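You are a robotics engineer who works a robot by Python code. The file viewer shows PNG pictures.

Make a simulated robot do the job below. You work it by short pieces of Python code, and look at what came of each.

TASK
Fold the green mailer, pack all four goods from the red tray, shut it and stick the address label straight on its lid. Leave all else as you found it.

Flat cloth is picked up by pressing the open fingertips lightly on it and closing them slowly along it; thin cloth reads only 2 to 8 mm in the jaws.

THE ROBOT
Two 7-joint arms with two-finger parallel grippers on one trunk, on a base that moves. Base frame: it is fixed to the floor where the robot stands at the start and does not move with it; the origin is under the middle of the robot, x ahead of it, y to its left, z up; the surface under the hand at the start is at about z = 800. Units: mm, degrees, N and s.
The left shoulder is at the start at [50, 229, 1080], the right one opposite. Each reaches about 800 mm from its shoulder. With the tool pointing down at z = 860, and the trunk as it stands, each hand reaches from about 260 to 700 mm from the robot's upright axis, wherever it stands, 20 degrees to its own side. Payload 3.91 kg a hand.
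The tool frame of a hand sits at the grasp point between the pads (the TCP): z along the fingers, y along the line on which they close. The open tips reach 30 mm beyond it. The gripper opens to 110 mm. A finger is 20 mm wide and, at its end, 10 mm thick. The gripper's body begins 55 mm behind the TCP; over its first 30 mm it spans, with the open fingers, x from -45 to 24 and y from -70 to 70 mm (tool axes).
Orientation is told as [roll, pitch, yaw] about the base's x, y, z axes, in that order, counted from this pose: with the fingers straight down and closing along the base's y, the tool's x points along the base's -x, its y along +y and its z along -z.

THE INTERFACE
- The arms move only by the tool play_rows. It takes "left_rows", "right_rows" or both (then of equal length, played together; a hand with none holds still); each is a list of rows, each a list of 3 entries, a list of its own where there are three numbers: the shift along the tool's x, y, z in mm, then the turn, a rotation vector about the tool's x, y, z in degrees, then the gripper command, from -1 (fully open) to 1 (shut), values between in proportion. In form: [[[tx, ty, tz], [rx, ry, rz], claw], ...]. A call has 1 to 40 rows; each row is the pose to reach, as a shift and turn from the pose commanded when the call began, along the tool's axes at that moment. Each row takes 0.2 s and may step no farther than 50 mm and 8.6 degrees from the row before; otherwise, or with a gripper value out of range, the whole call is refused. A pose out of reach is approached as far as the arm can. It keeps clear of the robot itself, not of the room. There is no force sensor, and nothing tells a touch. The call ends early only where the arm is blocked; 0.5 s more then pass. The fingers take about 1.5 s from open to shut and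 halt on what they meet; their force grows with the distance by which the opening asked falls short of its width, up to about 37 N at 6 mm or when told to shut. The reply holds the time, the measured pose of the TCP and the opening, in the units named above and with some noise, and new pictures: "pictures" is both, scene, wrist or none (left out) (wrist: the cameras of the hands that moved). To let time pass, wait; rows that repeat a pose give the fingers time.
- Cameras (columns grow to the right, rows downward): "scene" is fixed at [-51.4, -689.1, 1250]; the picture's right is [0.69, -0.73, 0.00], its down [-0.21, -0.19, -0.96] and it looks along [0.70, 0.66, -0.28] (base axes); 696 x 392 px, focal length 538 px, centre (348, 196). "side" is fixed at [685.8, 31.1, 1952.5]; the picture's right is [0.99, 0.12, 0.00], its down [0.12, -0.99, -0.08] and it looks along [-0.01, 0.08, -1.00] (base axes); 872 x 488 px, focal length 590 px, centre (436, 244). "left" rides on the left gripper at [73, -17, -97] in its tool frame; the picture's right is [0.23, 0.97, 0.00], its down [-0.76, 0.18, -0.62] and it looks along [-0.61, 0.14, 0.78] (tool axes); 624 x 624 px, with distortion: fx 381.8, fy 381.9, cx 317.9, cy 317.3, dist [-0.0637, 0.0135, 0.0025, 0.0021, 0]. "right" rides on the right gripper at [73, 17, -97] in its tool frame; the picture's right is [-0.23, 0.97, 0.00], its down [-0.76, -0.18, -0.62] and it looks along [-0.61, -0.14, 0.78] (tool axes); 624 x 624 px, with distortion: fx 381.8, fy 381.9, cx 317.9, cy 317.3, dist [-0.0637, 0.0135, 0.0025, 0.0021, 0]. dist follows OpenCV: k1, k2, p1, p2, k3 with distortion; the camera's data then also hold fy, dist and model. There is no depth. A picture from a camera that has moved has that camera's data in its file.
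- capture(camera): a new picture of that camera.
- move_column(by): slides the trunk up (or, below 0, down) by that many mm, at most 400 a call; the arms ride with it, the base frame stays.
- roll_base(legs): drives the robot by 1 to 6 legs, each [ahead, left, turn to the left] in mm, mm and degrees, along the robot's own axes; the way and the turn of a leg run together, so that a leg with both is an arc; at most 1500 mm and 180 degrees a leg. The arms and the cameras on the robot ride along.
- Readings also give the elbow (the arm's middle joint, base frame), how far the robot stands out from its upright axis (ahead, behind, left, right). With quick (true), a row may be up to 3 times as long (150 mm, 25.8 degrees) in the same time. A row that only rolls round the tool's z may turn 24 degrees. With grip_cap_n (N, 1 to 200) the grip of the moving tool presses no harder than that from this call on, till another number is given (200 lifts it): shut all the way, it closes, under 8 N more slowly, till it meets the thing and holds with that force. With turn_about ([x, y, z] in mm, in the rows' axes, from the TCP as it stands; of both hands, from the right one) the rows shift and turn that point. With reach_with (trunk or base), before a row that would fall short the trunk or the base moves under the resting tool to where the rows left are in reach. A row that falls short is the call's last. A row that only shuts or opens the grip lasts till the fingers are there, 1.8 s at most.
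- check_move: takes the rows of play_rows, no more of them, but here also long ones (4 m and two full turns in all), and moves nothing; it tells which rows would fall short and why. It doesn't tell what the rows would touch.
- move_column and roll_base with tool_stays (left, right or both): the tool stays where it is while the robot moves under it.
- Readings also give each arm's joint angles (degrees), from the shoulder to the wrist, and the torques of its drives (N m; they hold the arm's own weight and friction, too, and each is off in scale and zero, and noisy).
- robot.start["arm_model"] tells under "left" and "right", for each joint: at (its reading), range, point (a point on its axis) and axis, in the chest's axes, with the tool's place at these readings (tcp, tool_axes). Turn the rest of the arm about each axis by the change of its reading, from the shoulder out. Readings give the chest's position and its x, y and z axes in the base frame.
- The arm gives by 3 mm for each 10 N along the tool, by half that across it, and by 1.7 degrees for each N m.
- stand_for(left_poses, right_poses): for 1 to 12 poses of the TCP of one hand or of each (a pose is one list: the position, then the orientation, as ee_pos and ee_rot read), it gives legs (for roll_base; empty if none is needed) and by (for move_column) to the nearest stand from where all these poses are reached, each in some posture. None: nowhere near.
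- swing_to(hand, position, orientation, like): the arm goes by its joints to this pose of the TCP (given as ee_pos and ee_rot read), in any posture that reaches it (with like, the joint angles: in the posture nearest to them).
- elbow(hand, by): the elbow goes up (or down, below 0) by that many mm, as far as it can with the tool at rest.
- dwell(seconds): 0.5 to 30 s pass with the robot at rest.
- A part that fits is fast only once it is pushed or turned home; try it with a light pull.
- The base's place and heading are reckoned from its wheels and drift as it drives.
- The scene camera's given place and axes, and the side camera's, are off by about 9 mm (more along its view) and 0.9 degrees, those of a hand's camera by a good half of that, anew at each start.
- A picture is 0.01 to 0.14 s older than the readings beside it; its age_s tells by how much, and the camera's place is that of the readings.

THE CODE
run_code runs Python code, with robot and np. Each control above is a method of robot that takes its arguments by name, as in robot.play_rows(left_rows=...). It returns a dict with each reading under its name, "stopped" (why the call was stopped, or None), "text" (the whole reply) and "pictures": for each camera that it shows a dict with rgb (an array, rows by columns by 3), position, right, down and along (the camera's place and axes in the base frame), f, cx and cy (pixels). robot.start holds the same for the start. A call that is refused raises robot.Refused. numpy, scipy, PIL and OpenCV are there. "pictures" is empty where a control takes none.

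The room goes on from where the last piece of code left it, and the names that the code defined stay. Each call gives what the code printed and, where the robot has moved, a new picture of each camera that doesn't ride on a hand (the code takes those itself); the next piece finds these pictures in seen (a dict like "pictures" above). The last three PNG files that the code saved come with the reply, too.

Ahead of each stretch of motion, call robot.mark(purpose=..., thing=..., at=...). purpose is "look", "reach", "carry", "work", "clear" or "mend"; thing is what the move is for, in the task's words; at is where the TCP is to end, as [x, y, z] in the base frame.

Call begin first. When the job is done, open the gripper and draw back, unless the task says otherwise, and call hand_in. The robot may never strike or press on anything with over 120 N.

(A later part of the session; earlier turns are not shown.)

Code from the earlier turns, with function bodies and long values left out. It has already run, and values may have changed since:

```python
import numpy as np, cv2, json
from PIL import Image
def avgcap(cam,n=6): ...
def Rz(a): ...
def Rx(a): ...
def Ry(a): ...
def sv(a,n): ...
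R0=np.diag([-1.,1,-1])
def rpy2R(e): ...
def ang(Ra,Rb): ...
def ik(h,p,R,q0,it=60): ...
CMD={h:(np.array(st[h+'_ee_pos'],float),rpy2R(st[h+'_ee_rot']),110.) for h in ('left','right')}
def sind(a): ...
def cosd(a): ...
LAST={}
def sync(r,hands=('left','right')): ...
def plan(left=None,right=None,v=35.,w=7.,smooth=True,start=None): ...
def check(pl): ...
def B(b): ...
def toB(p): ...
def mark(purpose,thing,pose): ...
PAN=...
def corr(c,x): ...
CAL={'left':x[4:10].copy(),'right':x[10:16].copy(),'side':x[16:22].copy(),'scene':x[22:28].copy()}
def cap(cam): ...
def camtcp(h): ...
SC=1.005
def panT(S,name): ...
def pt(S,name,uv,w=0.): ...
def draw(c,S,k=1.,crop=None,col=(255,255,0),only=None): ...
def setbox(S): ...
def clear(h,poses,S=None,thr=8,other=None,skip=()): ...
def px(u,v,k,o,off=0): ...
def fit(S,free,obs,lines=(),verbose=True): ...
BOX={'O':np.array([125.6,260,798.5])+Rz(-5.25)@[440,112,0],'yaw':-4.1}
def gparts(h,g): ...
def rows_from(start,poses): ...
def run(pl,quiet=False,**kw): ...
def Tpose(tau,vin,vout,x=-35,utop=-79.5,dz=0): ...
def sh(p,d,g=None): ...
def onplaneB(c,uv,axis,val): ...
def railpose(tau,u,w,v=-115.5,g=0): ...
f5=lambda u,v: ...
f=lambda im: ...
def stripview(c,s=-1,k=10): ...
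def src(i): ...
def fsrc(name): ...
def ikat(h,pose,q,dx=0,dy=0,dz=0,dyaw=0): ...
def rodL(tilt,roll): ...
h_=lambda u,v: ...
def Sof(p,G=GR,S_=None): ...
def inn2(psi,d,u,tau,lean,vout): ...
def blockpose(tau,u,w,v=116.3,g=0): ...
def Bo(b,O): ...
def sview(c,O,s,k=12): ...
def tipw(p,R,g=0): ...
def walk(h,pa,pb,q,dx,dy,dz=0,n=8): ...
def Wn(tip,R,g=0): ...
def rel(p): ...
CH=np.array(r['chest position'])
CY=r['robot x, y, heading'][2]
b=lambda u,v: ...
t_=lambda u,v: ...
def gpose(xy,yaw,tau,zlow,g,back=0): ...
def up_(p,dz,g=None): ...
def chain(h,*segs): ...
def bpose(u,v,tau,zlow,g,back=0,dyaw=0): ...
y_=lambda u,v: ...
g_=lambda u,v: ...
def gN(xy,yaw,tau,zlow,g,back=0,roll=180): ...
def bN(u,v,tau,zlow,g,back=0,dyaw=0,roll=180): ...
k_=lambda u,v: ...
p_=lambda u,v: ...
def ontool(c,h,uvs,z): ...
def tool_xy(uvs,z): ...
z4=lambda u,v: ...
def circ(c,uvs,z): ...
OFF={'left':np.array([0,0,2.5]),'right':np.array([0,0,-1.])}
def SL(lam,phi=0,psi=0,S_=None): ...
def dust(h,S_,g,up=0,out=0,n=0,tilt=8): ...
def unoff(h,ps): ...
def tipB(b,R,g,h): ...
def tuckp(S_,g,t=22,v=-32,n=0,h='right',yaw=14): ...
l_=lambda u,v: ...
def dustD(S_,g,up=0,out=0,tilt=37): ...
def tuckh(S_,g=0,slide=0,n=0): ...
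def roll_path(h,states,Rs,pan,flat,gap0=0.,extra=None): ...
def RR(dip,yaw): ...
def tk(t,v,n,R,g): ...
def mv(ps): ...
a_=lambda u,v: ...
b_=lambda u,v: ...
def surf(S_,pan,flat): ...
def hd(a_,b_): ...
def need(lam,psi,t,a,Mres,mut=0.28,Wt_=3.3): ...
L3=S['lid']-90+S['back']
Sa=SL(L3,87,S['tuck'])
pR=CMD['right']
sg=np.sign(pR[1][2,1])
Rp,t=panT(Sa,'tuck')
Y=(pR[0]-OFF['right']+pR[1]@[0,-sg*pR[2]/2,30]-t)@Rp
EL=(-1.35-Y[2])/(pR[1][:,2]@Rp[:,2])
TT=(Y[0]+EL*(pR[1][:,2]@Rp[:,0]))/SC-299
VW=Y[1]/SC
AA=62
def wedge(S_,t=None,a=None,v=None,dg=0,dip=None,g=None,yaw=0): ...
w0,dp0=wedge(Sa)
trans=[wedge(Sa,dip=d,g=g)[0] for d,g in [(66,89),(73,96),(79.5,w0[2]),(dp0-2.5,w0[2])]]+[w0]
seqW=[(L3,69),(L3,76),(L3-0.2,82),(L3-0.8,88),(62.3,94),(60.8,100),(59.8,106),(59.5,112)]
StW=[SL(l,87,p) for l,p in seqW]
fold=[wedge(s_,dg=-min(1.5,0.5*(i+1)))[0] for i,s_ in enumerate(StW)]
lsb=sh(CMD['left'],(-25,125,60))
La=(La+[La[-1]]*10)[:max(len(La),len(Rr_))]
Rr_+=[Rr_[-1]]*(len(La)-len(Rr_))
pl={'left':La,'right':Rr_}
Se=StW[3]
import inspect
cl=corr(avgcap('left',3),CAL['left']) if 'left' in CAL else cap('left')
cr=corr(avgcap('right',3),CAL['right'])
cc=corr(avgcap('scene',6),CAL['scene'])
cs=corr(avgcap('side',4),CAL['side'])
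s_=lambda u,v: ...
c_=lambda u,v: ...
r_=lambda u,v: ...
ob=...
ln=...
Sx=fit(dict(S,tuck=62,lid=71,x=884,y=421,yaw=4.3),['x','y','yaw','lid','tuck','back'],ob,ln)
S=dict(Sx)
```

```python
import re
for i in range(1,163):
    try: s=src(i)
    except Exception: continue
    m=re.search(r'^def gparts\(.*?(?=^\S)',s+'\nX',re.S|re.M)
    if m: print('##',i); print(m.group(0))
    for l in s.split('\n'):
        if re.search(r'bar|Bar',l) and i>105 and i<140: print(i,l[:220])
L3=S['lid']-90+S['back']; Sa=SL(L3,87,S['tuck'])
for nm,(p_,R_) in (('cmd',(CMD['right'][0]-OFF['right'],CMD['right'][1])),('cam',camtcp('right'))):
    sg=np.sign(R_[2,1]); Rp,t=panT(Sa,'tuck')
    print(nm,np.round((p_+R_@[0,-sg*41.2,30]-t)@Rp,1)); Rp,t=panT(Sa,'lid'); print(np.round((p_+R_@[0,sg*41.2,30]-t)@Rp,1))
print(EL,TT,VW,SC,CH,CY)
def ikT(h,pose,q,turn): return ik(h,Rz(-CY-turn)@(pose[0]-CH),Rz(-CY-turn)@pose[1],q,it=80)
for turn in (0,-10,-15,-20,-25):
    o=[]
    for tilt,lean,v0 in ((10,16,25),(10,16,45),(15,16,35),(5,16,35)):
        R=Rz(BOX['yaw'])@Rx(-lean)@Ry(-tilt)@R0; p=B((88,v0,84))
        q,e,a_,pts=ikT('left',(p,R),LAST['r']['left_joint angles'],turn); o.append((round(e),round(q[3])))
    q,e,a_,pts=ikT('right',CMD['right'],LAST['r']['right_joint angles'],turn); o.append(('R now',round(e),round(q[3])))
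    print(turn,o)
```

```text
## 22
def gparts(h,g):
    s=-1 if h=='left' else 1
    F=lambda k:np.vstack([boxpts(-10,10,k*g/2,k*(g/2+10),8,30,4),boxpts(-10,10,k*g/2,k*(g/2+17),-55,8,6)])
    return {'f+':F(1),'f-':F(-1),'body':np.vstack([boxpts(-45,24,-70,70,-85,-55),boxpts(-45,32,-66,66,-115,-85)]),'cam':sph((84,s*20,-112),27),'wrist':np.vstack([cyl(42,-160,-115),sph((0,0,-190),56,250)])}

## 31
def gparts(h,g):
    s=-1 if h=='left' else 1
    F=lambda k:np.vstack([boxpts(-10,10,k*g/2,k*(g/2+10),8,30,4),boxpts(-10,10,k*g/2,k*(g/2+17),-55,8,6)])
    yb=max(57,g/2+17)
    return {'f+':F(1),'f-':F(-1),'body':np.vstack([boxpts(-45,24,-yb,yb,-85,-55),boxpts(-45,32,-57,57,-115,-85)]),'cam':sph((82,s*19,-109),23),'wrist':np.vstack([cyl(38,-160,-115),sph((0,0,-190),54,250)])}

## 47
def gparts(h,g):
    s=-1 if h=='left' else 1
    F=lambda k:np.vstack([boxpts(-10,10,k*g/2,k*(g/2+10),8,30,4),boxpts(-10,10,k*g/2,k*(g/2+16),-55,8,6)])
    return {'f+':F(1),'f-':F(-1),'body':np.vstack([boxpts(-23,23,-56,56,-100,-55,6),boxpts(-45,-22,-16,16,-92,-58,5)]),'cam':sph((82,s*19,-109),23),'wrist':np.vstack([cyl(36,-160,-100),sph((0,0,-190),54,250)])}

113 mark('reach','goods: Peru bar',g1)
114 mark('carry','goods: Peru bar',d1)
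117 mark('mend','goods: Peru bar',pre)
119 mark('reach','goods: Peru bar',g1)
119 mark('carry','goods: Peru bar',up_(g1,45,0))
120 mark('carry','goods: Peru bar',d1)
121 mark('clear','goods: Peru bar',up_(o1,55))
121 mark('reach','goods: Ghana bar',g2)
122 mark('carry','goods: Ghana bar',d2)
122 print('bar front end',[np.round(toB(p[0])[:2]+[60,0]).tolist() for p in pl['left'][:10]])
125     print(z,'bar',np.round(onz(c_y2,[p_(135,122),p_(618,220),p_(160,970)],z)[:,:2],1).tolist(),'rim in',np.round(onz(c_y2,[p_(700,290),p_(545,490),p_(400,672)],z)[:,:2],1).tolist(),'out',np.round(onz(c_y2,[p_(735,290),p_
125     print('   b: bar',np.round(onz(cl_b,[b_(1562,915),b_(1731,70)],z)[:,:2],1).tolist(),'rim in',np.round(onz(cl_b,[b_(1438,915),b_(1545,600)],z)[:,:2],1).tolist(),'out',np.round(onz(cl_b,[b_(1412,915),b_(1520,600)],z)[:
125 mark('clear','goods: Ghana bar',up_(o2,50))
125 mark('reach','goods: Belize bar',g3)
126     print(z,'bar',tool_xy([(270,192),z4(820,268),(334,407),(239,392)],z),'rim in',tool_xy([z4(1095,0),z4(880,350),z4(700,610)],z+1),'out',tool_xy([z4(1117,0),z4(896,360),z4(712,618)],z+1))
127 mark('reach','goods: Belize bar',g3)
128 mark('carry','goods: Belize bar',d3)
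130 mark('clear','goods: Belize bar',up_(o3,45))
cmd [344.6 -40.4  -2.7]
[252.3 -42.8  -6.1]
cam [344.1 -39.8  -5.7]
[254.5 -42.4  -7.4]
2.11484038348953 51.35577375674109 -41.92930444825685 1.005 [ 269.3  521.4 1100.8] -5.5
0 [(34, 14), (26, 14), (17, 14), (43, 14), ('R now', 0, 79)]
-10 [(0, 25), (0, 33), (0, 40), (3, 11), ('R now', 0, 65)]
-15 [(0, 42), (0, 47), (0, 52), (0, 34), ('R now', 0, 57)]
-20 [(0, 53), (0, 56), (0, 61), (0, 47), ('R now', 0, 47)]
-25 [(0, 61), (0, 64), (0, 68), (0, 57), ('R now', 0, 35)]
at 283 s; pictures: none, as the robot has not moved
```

```python
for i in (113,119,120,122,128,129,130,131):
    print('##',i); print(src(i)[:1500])
sv(np.hstack([f(draw(cl,None,6,(230,30,370,160))),f(draw(cr,None,6,(230,0,370,130)))]),'h.png')
```

```text
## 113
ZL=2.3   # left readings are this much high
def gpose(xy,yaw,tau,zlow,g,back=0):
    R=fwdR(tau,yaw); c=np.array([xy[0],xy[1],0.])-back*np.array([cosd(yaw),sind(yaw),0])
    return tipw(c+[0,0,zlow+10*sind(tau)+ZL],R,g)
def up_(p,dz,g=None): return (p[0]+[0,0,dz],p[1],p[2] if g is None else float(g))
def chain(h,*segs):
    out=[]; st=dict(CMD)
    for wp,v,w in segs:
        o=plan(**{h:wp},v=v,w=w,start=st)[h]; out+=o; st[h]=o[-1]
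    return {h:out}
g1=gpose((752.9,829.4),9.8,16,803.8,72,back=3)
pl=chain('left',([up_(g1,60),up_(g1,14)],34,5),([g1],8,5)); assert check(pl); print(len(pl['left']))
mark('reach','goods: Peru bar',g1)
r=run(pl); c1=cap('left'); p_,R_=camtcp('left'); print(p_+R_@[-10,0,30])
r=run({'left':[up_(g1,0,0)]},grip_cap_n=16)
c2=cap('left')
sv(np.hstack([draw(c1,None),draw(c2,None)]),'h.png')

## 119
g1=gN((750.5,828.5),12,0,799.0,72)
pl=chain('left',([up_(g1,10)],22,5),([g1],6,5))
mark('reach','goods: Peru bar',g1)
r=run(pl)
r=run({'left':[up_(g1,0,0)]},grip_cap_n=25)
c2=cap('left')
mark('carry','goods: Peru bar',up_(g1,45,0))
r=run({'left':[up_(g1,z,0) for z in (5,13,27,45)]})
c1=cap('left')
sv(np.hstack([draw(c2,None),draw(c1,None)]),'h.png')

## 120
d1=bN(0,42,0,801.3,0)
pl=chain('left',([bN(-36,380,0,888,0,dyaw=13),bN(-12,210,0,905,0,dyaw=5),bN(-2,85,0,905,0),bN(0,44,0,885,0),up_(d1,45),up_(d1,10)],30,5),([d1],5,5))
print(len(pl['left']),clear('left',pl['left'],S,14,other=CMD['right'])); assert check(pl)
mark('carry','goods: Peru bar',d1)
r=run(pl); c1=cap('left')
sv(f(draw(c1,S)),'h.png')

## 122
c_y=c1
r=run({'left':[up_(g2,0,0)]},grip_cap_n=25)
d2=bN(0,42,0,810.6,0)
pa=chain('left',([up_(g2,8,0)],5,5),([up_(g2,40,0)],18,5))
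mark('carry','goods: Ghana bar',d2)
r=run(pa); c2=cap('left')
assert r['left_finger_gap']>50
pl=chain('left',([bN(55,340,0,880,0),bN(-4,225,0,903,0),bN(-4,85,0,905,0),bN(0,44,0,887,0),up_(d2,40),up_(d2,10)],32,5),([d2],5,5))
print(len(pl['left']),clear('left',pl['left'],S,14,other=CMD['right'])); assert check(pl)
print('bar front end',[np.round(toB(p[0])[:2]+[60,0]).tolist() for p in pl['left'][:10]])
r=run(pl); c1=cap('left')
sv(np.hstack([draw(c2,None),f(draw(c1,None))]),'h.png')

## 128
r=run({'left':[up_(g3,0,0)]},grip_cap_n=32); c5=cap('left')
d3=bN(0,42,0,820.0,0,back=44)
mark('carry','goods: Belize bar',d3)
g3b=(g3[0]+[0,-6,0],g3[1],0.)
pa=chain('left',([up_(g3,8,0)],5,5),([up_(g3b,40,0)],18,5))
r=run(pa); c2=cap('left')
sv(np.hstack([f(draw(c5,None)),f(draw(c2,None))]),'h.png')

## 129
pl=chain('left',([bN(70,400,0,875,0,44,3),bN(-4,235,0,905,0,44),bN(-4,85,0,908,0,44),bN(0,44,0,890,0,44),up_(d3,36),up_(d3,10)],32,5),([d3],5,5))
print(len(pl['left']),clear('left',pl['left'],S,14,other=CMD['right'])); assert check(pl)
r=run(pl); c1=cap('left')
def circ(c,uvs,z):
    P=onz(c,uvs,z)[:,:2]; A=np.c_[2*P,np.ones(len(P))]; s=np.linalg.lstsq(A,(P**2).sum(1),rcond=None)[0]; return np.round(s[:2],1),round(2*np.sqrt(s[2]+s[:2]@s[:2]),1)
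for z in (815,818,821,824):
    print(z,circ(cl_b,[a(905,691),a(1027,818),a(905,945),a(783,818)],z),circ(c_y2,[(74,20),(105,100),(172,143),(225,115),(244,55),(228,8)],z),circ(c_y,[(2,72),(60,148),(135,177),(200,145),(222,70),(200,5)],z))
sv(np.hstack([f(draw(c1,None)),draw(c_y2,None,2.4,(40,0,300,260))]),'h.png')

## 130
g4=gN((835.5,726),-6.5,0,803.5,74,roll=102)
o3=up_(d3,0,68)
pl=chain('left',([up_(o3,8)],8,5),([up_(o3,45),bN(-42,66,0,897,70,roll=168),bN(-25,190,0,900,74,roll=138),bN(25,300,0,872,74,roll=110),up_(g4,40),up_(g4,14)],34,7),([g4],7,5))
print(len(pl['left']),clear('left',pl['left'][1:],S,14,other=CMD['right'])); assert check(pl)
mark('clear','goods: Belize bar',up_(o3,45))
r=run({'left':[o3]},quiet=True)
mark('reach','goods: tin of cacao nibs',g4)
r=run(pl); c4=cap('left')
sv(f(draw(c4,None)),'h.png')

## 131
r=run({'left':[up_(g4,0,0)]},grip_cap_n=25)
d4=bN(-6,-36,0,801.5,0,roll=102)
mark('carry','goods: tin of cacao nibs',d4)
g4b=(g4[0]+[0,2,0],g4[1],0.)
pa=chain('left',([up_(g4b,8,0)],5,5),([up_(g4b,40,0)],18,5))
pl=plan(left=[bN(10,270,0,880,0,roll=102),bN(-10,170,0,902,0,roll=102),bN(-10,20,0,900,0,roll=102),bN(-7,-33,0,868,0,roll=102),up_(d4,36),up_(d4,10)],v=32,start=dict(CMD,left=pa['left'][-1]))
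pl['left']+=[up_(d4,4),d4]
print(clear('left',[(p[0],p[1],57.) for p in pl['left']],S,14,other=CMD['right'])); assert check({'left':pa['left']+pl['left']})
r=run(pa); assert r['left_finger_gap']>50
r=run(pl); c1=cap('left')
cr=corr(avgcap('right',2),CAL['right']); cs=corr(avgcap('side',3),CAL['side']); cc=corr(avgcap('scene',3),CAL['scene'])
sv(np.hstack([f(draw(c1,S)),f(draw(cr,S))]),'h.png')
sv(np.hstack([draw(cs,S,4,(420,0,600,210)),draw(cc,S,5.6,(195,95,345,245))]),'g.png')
at 283 s; pictures: h.png
```

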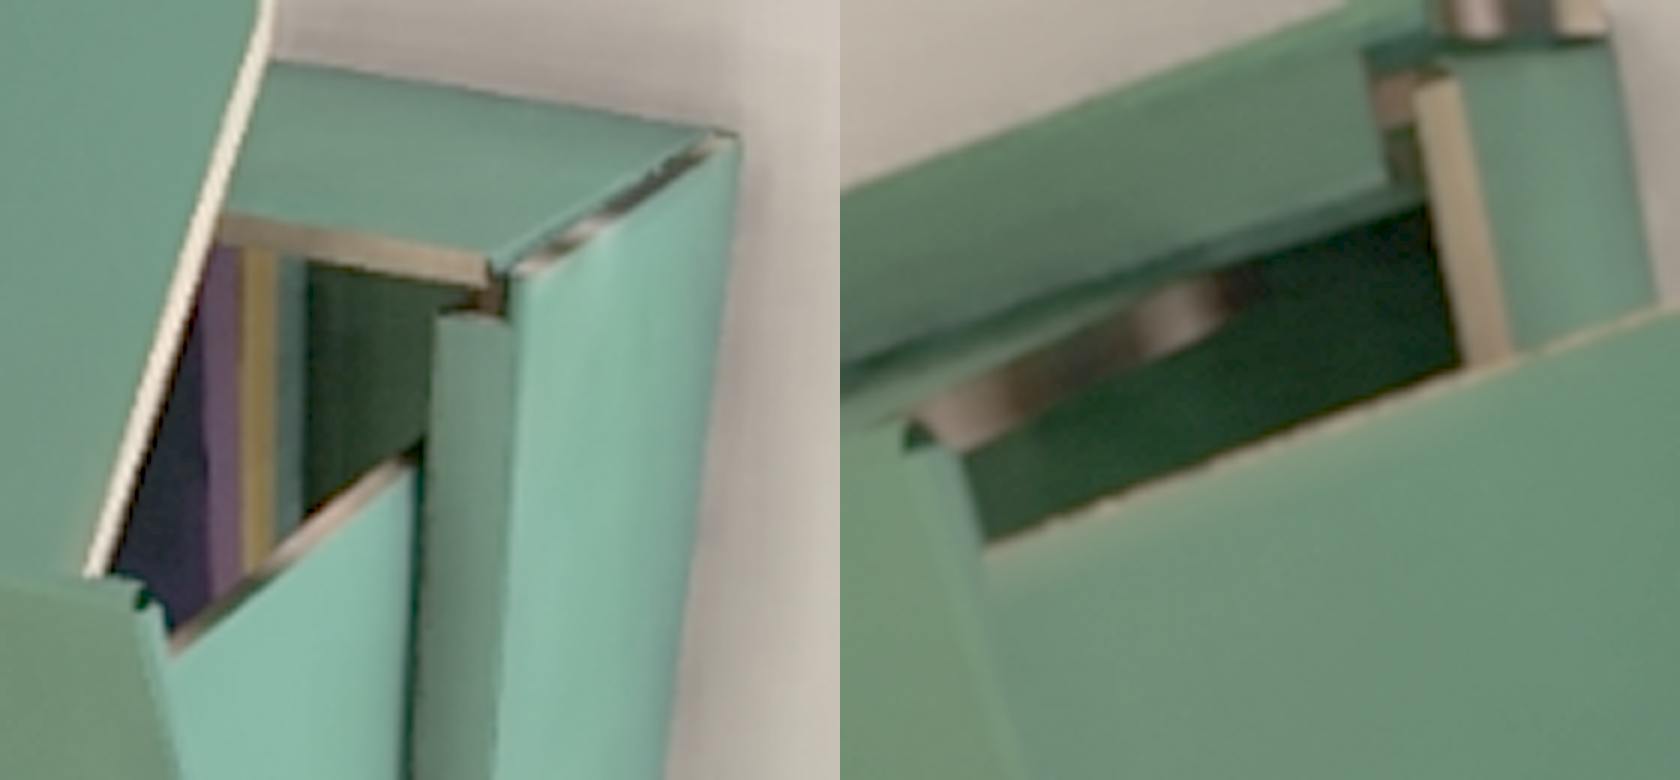

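```python
def prepT():
    global L3,Sa,TT,VW,EL
    L3=S['lid']-90+S['back']; Sa=SL(L3,87,S['tuck'])
    pR=CMD['right']; sg=np.sign(pR[1][2,1]); Rp,t=panT(Sa,'tuck')
    Y=(pR[0]-OFF['right']+pR[1]@[0,-sg*pR[2]/2,30]-t)@Rp
    EL=(-1.35-Y[2])/(pR[1][:,2]@Rp[:,2]); TT=(Y[0]+EL*(pR[1][:,2]@Rp[:,0]))/SC-299; VW=Y[1]/SC
    print('L3',L3,'EL',EL,'t',TT,'v',VW)
prepT()
def upgap(S_,p):
    sg=np.sign(p[1][2,1]); Rp,t=panT(S_,'lid'); Y=(p[0]-OFF['right']+p[1]@[0,sg*p[2]/2,30+EL]-t)@Rp
    return round(-Y[2]-1.35,1),round(299-Y[0]/SC)
def backstop(v0=35,w0=79,du=0,g=90,tilt=10,lean=12):
    R=Rz(BOX['yaw'])@Ry(-tilt)@Rx(-lean)@R0
    u=77.5+(10-sind(tilt)*(w0-77))/cosd(tilt)+du
    return (B((u,v0,w0))+OFF['left'],R,float(g))
ph0=[wedge(Sa,dip=d,g=g)[0] for d,g in [(75,79),(71,74),(67,69),(63,64),(61,60)]]
seq1=[(L3-1,70,61,60),(L3-2.3,75,61,60),(65.5,80,61,60),(63.5,85,61,60),(61.5,90,60,56),(60,95,60,56),(58.8,100,60,56),(58,105,59,52),(58,110,60,52),(58,115,62,52)]
St1=[SL(l,87,p) for l,p,d,g in seq1]; ph1=[wedge(s_,dip=x[2],g=x[3])[0] for s_,x in zip(St1,seq1)]
print([upgap(Sa,p) for p in ph0]); print([upgap(s_,p) for s_,p in zip(St1,ph1)])
print('tip',[np.round(toB(pt(s_,'tuck',(367,0)))[[0,2]]).tolist() for s_ in St1])
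bs=backstop()
lw=[(B((35,125,195)),Rz(BOX['yaw'])@Ry(-10)@Rx(-15)@R0,50.),backstop(55,150,2,90),backstop(36,100,10),backstop(du=9)]
La=plan(left=lw,v=28)['left']+[backstop(du=4),backstop(du=0),backstop(du=-2)]
print(len(La),clear('left',unoff('left',La),Sa,10)); print(clear('left',unoff('left',[bs]*len(St1)),St1,18))
Ra=[CMD['right']]*(len(La)-len(ph0)-5)+ph0+[ph0[-1]]*5
print([hd(a_,b_) for a_,b_ in zip(La,Ra)],[hd(bs,p) for p in ph1])
print(clear('right',unoff('right',ph1),St1,10))
for h,ps in (('right',[CMD['right']]+ph0+ph1),('left',La)):
    q=np.array(LAST['r'][h+'_joint angles']); Q=[]
    for p in ps: q,e,a_,pts=ikT(h,p,q,-16); Q.append(np.r_[q,e])
    print(h,np.round(np.min(Q,0)),np.round(np.max(Q,0)))
```

```text
L3 69.5373347349374 EL 1.738795790424098 t 44.953880486480614 v -40.23056758212479
[(np.float64(3.8), 44), (np.float64(5.0), 37), (np.float64(5.5), 30), (np.float64(5.1), 23), (np.float64(3.6), 19)]
[(np.float64(2.9), 21), (np.float64(2.5), 24), (np.float64(2.6), 26), (np.float64(3.2), 29), (np.float64(1.2), 28), (np.float64(2.0), 30), (np.float64(3.0), 33), (np.float64(1.0), 34), (np.float64(1.6), 38), (np.float64(2.2), 44)]
tip [[-108.0, 80.0], [-103.0, 80.0], [-98.0, 82.0], [-93.0, 85.0], [-87.0, 88.0], [-82.0, 89.0], [-76.0, 90.0], [-70.0, 90.0], [-64.0, 89.0], [-59.0, 88.0]]
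14 f+/back -1@13[8-13]; f+/lid -1@13[8-13]; f-/back -1@13[9-13]; f-/lid -1@13[9-13]; f+/dustL 10@13[13-13]
f+/back -0@0[0-9]; f+/lid -0@5[0-9]; f+/stripL 15@0[0-9]; f+/inL 15@0[0-9]; f+/dustL 10@7[0-9]; f-/back -0@0[0-9]; f-/lid -0@5[0-9]; cam/lid 11@7[5-9]; cam/tuck 18@7[7-9]
[128, 124, 117, 109, 99, 85, 71, 62, 58, 62, 59, 57, 56, 55] [54, 53, 51, 49, 49, 48, 48, 48, 47, 46]
f+/tuck 1@9[0-9]; f-/lid 2@7[0-9]
right [ 88.  -3. -88.  55.  65. -82. -55.   0.] [ 91.   9. -84.  82.  83. -72. -40.   0.]
left [ 80.  18. -85.  38.  75. -84.  42.   0.] [ 99.  58. -72.  97.  96. -77.  58.   0.]
at 283 s; pictures: none, as the robot has not moved
```

```python
mark('reach','green mailer: back wall',bs)
old={h:CMD[h] for h in CMD}
r=robot.roll_base(legs=[[0,0,-16]],tool_stays='both'); LAST['r']=r
print(r['text'])
for h in old: print(h,np.round(np.array(r[h+'_ee_pos'])-old[h][0],1),round(ang(rpy2R(r[h+'_ee_rot']),old[h][1]),2))
cl=corr(avgcap('left',3),CAL['left']); cr=corr(avgcap('right',3),CAL['right']); cc=corr(avgcap('scene',5),CAL['scene']); cs=corr(avgcap('side',4),CAL['side'])
sv(np.hstack([f(draw(cs,S,4,(470,0,620,200))),f(draw(cc,S,6.4,(225,115,350,240)))]),'g.png')
sv(np.hstack([f(draw(cl,S)),f(draw(cr,S))]),'h.png')
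```

```text
time_s: 286.1
left_ee_pos: [836.9, 591.8, 1012.9]
left_ee_rot: [-16.3, -9.9, -2.4]
left_finger_gap: 0.1
left_joint angles: [124.1, 56.9, -118.4, 99.9, 108.8, -69.2, 55.2]
left_joint torques: [15.44, -3.48, 8.72, -1.5, 0.01, 0.22, 0.08]
left_elbow: [640.3, 893.5, 1199.0]
right_ee_pos: [825.8, 378.2, 936.8]
right_ee_rot: [-12.6, -0.2, 91.7]
right_finger_gap: 82.4
right_joint angles: [102.3, -3.8, -108.7, 56.4, 104.1, -70.6, -54.6]
right_joint torques: [15.8, 1.01, 4.47, -1.06, -0.39, 0.28, 0.12]
right_elbow: [531.2, 217.8, 1159.6]
trunk travel left (down, up): [-321.0, 182.0]
robot x, y, heading: [268.1, 522.8, -21.1]
stands out: [626.0, 295.0, 550.0, 295.0]
chest position: [270.1, 522.2, 1101.6]
chest axes: [[0.933, -0.36, 0.0002], [0.36, 0.933, 0.0001], [-0.0002, 0.0, 1.0]]
left [ 1.1  1.6 -0.5] 0.31
right [-1.   1.8  1.6] 0.36
at 286 s; pictures: scene, side, g.png, h.png
```

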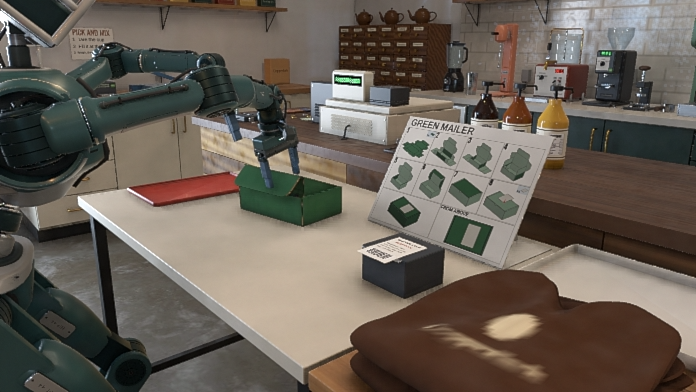

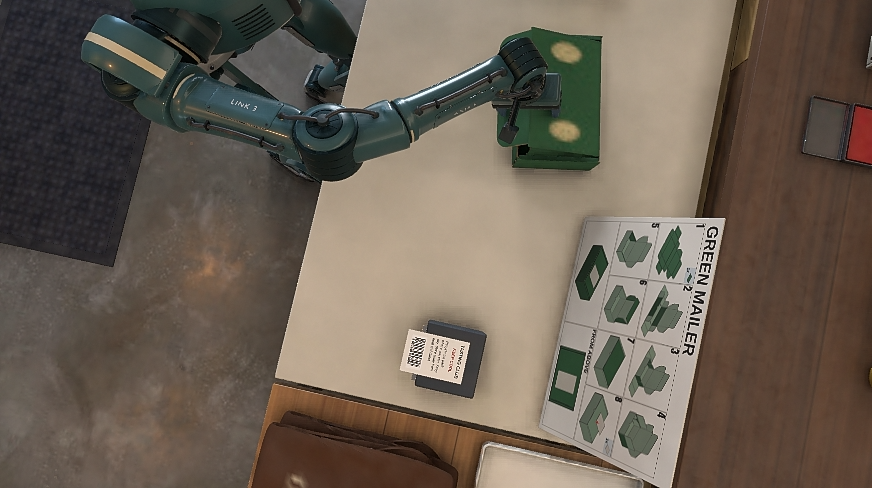

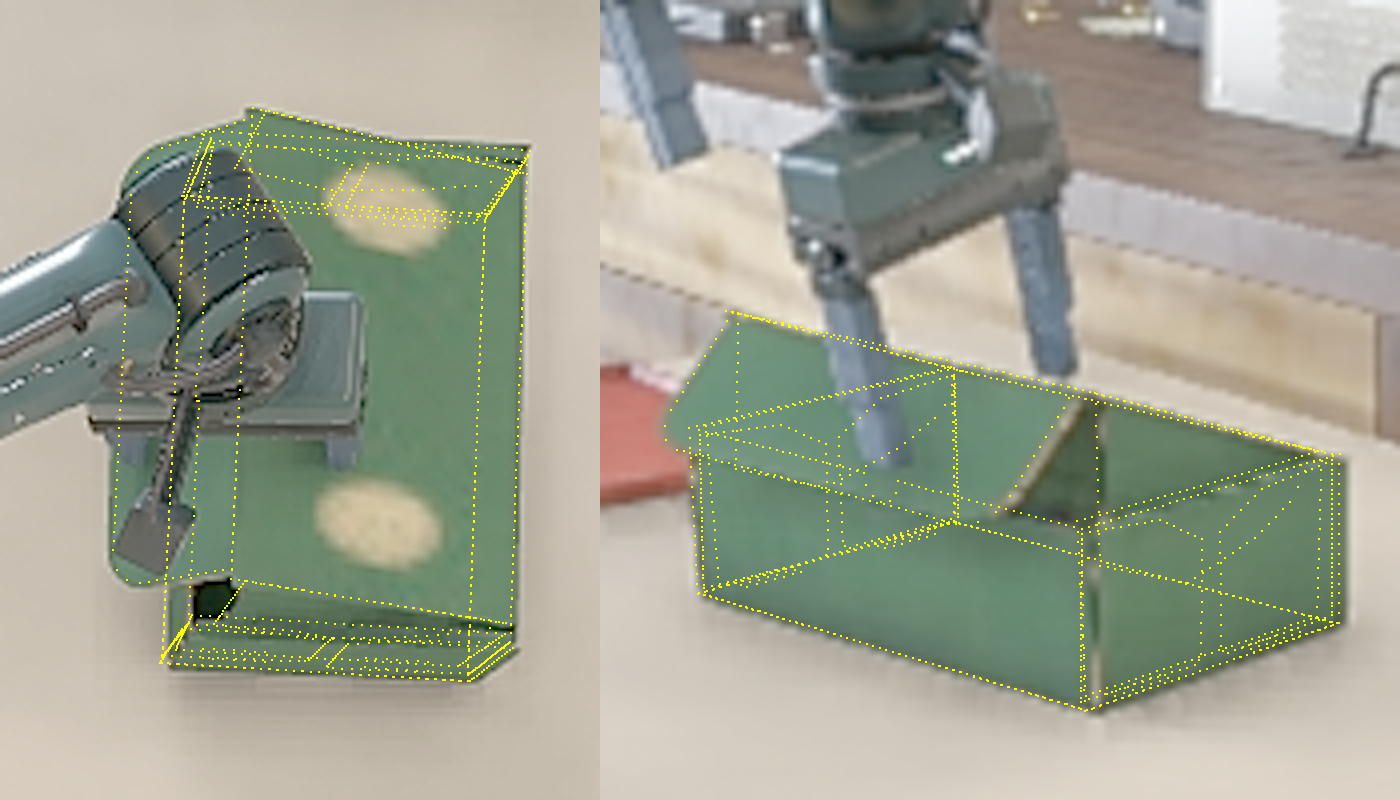

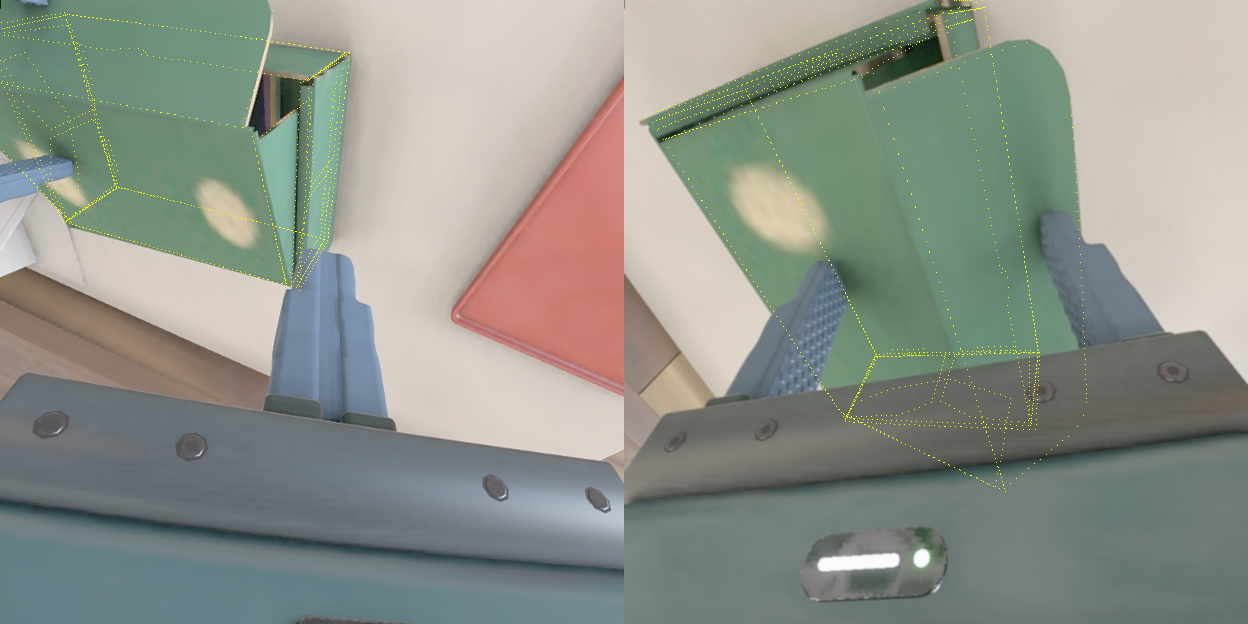

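```python
CH=np.array([270.1,522.2,1101.6]); CY=-21.1
DRIFT=np.array([0.,2.,0.])
def fx(cam,n=4):
    c=corr(avgcap(cam,n),CAL[cam])
    if cam in('side','scene'): c['position']=c['position']+DRIFT
    return c
cs['position']=cs['position']+DRIFT; cc['position']=cc['position']+DRIFT
ob=[(cs,'lid',(299,108),s_(248,107),-1),(cs,'lid',(299,-108),s_(238,581)),(cs,'lid',(150.5,-108),s_(513,626)),(cs,'base',(-76,-119.5),s_(170,667)),(cs,'sideL',(77,194.5),s_(530,146)),(cs,'base',(76,-119.5),s_(479,682)),(cs,'sideR',(77,-194.5),s_(518,649)),
(cc,'lid',(299,-108),c_(1086,398)),(cc,'base',(-76,-119.5),c_(1097,714)),(cc,'base',(76,-119.5),c_(1347,628)),(cc,'base',(-76,119.5),c_(703,599)),(cc,'lid',(299,108),c_(728,315)),
(cl,'lid',(299,108),(254,129),-1),(cl,'lid',(150.5,108),(289,285),-1),(cl,'sideL',(-77,194.5),(316,80)),
(cr,'lid',(299,-108),r_(857,72)),(cr,'sideR',(77,-194.5),r_(641,122)),(cr,'lid',(150.5,-108),r_(659,143))]
ln=[(cr,'tuck',(299,-103.5),(345,-103.5),r_(870,92)),(cr,'tuck',(299,-103.5),(345,-103.5),r_(1000,43)),(cr,'tuck',(367,-80),(367,80),r_(1070,105),-1.3),(cr,'tuck',(367,-80),(367,80),r_(1081,225),-1.3),(cs,'tuck',(367,-80),(367,80),s_(108,540),-1.3),(cl,'tuck',(299,103.5),(345,103.5),(264,62))]
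Sx=fit(S,['x','y','yaw','lid','tuck','back'],ob,ln)
S=dict(Sx); setbox(S)
print('tuck tip',np.round(toB(pt(S,'tuck',(367,0))),1),'hinge',np.round(toB(pt(S,'lid',(299,0))),1))
sync(r)
for h in CMD: CMD[h]=(CMD[h][0],CMD[h][1],old[h][2])
CMD['right']=(CMD['right'][0]-[0,0,1.0],CMD['right'][1],CMD['right'][2])
print(old['right'][0],CMD['right'][0],old['left'][0],CMD['left'][0],CMD['right'][2])
prepT()
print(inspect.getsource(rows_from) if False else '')
sv(np.hstack([f(draw(cl,S)),f(draw(cr,S))]),'h.png')
```

```text
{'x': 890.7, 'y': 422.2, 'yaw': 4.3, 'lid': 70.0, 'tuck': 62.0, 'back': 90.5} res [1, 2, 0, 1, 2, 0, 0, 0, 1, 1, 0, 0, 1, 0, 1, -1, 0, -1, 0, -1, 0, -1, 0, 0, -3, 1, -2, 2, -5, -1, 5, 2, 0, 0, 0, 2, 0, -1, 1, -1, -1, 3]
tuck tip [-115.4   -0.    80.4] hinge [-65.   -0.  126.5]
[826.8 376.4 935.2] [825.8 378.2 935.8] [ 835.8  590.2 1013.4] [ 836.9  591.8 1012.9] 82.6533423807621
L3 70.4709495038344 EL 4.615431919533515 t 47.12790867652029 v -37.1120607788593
at 286 s; pictures: h.png
```

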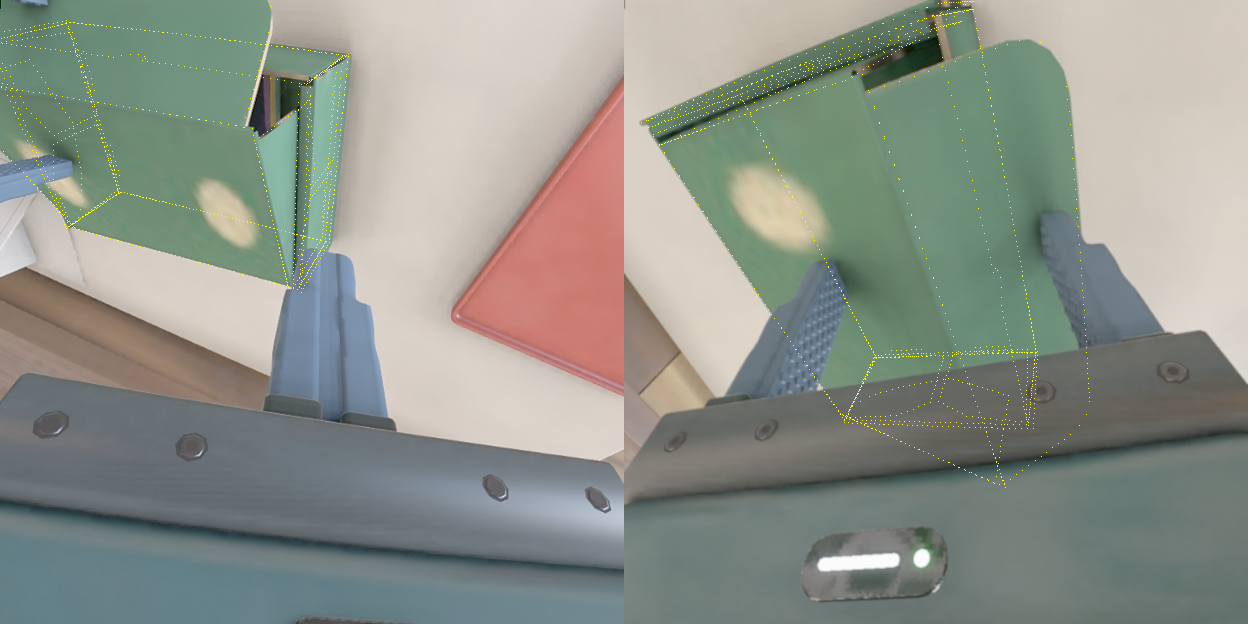

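```python
ph0=[wedge(Sa,dip=d,g=g)[0] for d,g in [(75.5,80),(72,75),(68,70),(64,65),(62,62)]]
print([upgap(Sa,p) for p in ph0])
bs=backstop(du=-1.5)
lw=[(B((35,125,195)),Rz(BOX['yaw'])@Ry(-10)@Rx(-15)@R0,50.),backstop(55,150,2,90),backstop(37,104,10),backstop(du=9)]
La=plan(left=lw,v=28)['left']+[backstop(du=4),backstop(du=0.5),bs]
Ra=[CMD['right']]*(len(La)-len(ph0))+ph0
print(len(La),clear('left',unoff('left',La),Sa,10),min(hd(a_,b_) for a_,b_ in zip(La,Ra)))
pl={'left':La,'right':Ra}; assert check(pl)
mark('reach','green mailer: back wall',bs)
r=run(pl)
cl=fx('left',2); cr=fx('right',2); cc=fx('scene',5); cs=fx('side',4)
sv(np.hstack([f(draw(cs,S,4,(470,0,620,200))),f(draw(cc,S,6.4,(225,115,350,240)))]),'g.png')
sv(np.hstack([f(draw(cl,S)),f(draw(cr,S))]),'h.png')
for h in CMD: print(h,np.round(np.array(r[h+'_ee_pos'])-CMD[h][0],1),round(ang(rpy2R(r[h+'_ee_rot']),CMD[h][1]),2))
```

```text
[(np.float64(2.2), 43), (np.float64(3.2), 36), (np.float64(3.9), 29), (np.float64(3.9), 22), (np.float64(3.2), 18)]
14 f+/back -1@13[8-13]; f+/lid -1@13[8-13]; f-/back -1@13[10-13]; f-/lid -1@13[10-13]; f+/dustL 10@13[13-13] 39
t 289.2
  left box [85.4 34.2 82.1] err [-0.4 -0.8  0.6] rot [-0.1 -0.2 -0.1] gap 89.8 q [95, 19, -114, 44, 111, -62, 46] tau [22.24, -0.77, 5.36, -1.19, 0.25, -0.2, -0.2]
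  right box [-90.3 -37.  140.6] err [-0.6  0.3  1. ] rot [-0.  -0.1 -0. ] gap 61.9 q [107, 6, -113, 82, 87, -54, -36] tau [14.73, 1.08, 5.22, -1.35, -0.48, 0.15, 0.11]
left [-0.3 -0.8  0.6] 0.23
right [-0.6  0.3  1. ] 0.11
at 289 s; pictures: scene, side, g.png, h.png
```

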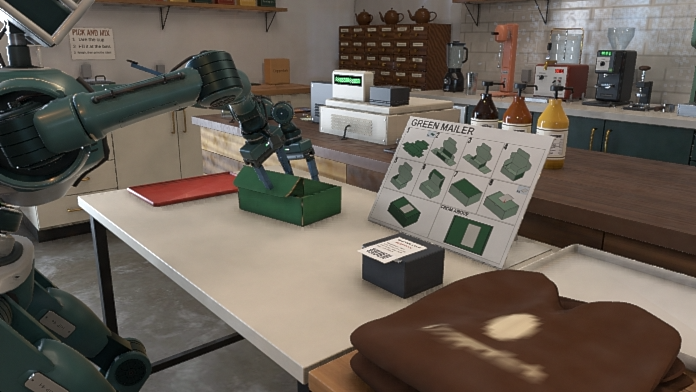

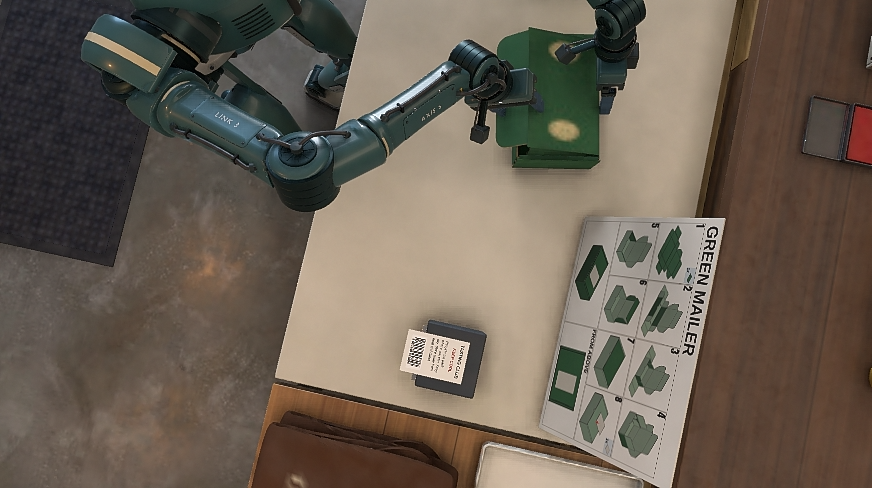

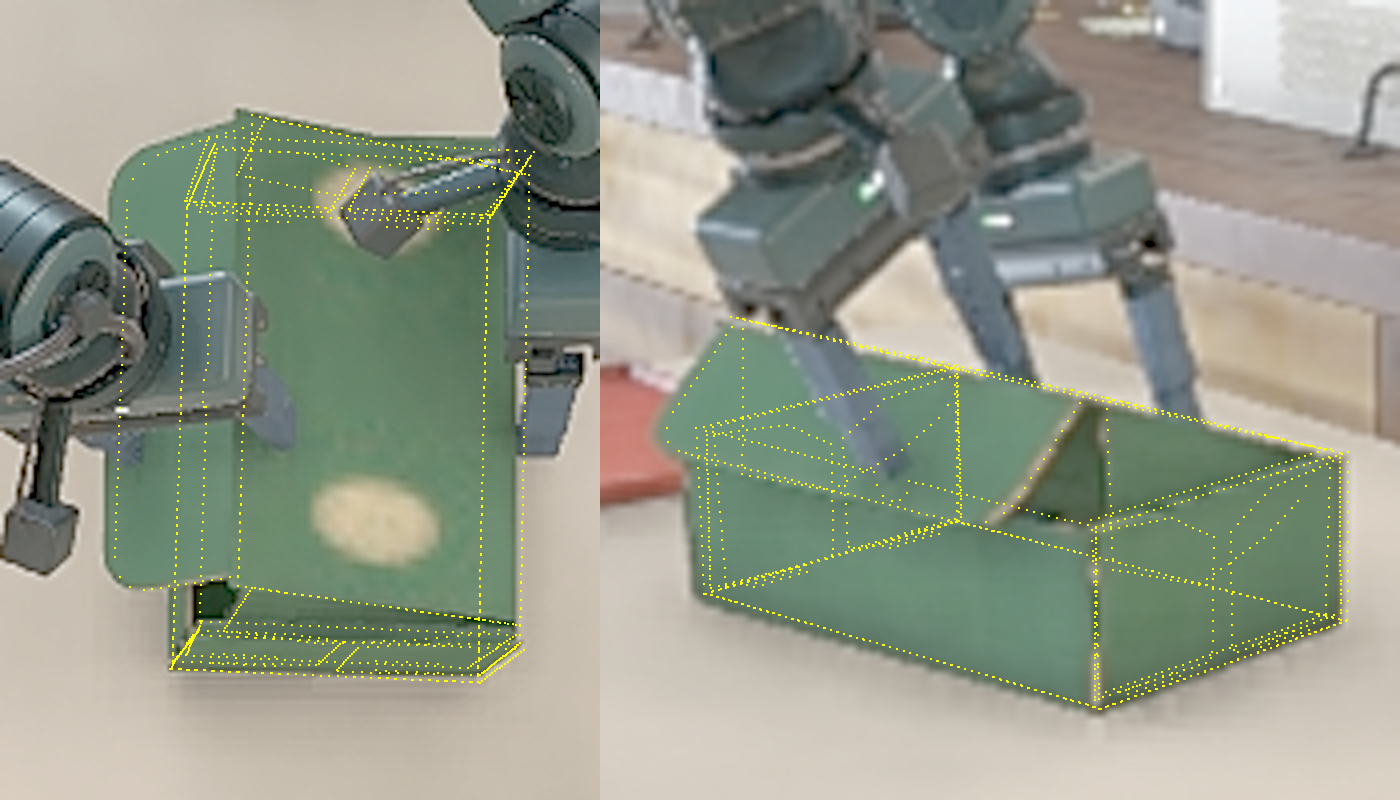

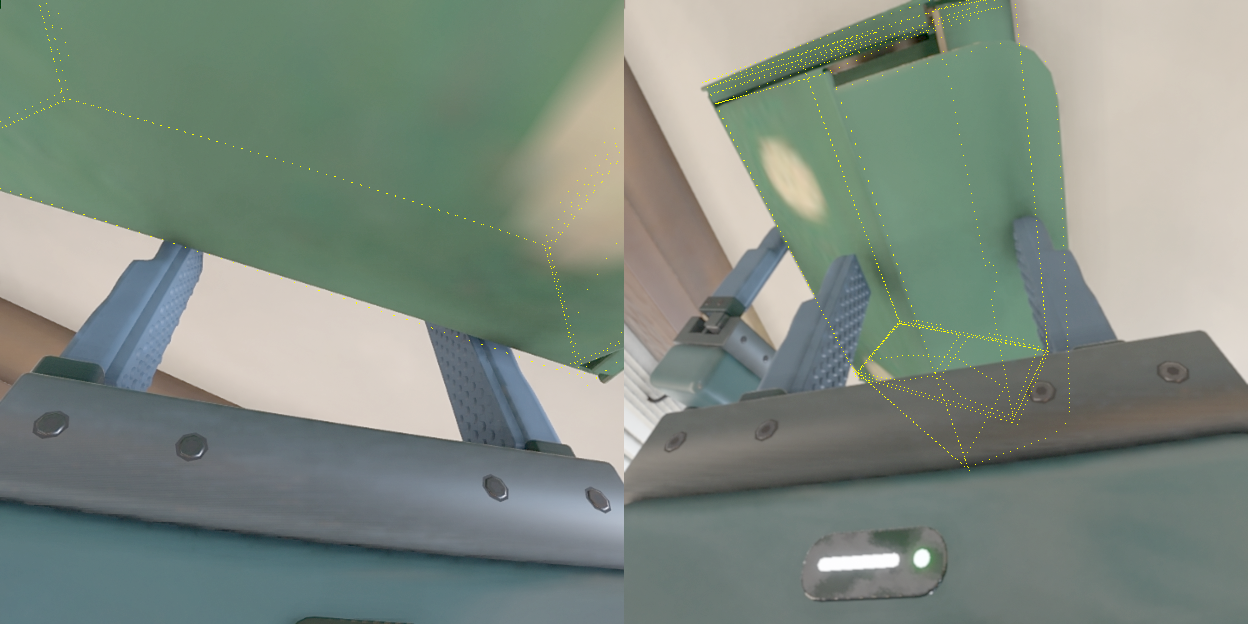

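```python
ob=[(cs,'lid',(299,108),s_(236,109),-1),(cs,'lid',(299,-108),s_(236,584)),(cs,'lid',(150.5,-108),s_(514,624)),(cs,'base',(-76,-119.5),s_(170,669)),(cs,'base',(76,-119.5),s_(480,677)),(cs,'sideR',(77,-194.5),s_(519,645)),
(cc,'lid',(299,-108),c_(1090,400)),(cc,'base',(-76,-119.5),c_(1098,713)),(cc,'base',(76,-119.5),c_(1342,627)),(cc,'base',(-76,119.5),c_(694,600)),(cc,'lid',(299,108),c_(724,318)),
(cr,'lid',(299,-108),r_(827,70)),(cr,'sideR',(77,-194.5),r_(703,89)),(cr,'lid',(150.5,-108),r_(717,105)),(cr,'front',(-150,-116.5),r_(933,12))]
ln=[(cr,'tuck',(299,-103.5),(345,-103.5),r_(840,88)),(cr,'tuck',(299,-103.5),(345,-103.5),r_(975,45)),(cr,'tuck',(367,-80),(367,80),r_(1057,105),-1.3),(cr,'tuck',(367,-80),(367,80),r_(1069,240),-1.3),(cs,'tuck',(367,-80),(367,80),s_(104,540),-1.3),(cs,'tuck',(367,-80),(367,80),s_(108,205),-1.3),
(cl,'lid',(150.5,-108),(150.5,108),(2,191),-1),(cl,'lid',(150.5,-108),(150.5,108),(300,282),-1),(cl,'lid',(150.5,-108),(150.5,108),(560,361),-1)]
Sx=fit(S,['x','y','yaw','lid','tuck','back'],ob,ln)
Sprev=dict(S); S=dict(Sx); setbox(S)
print('tuck tip',np.round(toB(pt(S,'tuck',(367,0))),1),'hinge',np.round(toB(pt(S,'lid',(299,0))),1))
prepT()
p_,R_=camtcp('right'); sg=np.sign(R_[2,1]); Rp,t=panT(Sa,'tuck'); print(np.round((p_+R_@[0,-sg*31,30]-t)@Rp,1), upgap(Sa,CMD['right']))
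pL=CMD['left']
for k in (-1,1): print(np.round(toB(pL[0]-OFF['left']+pL[1]@[10,k*50,-k*10]),1))
sv(np.hstack([f(draw(cl,S)),f(draw(cr,S))]),'h.png')
```

```text
{'x': 889.2, 'y': 423.3, 'yaw': 5.5, 'lid': 69.1, 'tuck': 61.5, 'back': 91.0} res [2, 1, 1, 0, 1, -1, 1, 0, 0, 0, 1, -1, 1, -1, 1, -1, 0, -1, 1, -1, 0, 0, 1, 2, 0, -1, 1, 3, 0, -3, 1, 0, 2, -1, -2, -2, 1, 1, -1]
tuck tip [-116.4   -0.    81.8] hinge [-65.3  -0.  127.3]
L3 70.13627878714874 EL 2.5998470333781487 t 46.3954484784266 v -36.17037635806641
[345.8 -37.4  -4.4] (np.float64(4.3), 18)
[ 77.  -18.7  77.9]
[79.3 83.2 76.7]
at 289 s; pictures: h.png
```

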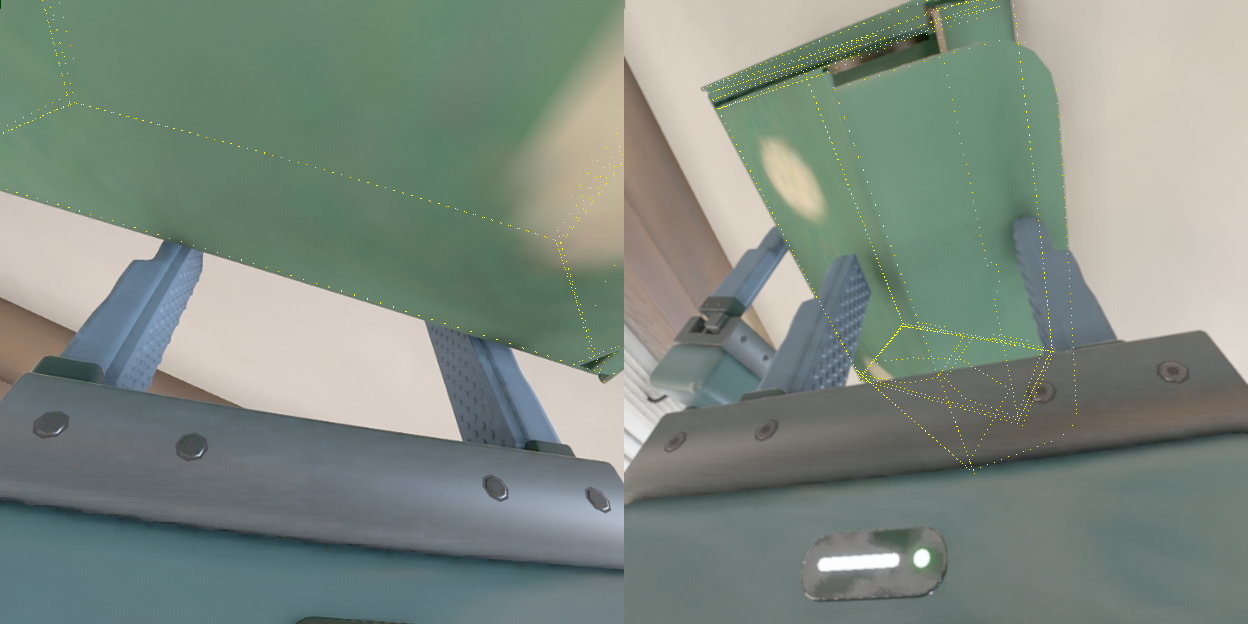

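```python
seq1=[(L3-0.7,65,62,62),(L3-1.8,70,62,62),(67.2,75,62,62),(65.5,80,62,62),(63.5,85,62,62),(61.5,90,61.5,58),(60,95,61,58),(58.8,100,60.5,54),(58,105,60,54),(58,110,61,54),(58,115,62.5,54)]
St1=[SL(l,87,p) for l,p,d,g in seq1]; ph1=[wedge(s_,dip=x[2],g=x[3])[0] for s_,x in zip(St1,seq1)]
print([upgap(s_,p) for s_,p in zip(St1,ph1)]); print([hd(CMD['left'],p) for p in ph1])
print(np.round(toB(CMD['right'][0]),1),[np.round(toB(p[0]),1).tolist() for p in ph1[:3]])
assert check({'right':ph1})
mark('work','green mailer: tuck flap',ph1[-1])
r=run({'right':ph1[:6]})
def look(Se,n=4):
    global cl,cr,cc,cs
    cl=fx('left',2); cr=fx('right',2); cc=fx('scene',n); cs=fx('side',n)
    sv(np.hstack([f(draw(cs,Se,4,(470,0,620,200))),f(draw(cc,Se,6.4,(225,115,350,240)))]),'g.png')
    sv(np.hstack([f(draw(cl,Se)),f(draw(cr,Se))]),'h.png')
look(St1[5])
```

```text
[(np.float64(3.4), 20), (np.float64(2.6), 23), (np.float64(2.0), 26), (np.float64(2.2), 28), (np.float64(2.8), 30), (np.float64(0.7), 30), (np.float64(1.8), 32), (np.float64(-0.4), 33), (np.float64(0.9), 36), (np.float64(1.6), 41), (np.float64(2.3), 46)]
[52, 50, 48, 46, 45, 44, 43, 43, 43, 42, 42]
[-89.  -36.6 139.6] [[-86.9, -36.4, 139.6], [-83.6, -36.4, 140.1], [-80.1, -36.4, 140.7]]
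t 291.1
  right box [-70.2 -37.2 150.4] err [-0.5 -0.8  1.5] rot [ 0.2  0.5 -0. ] gap 59.1 q [107, 4, -112, 76, 91, -55, -42] tau [15.53, 1.16, 5.45, -2.02, -0.83, 0.81, 0.16]
at 291 s; pictures: scene, side, g.png, h.png
```

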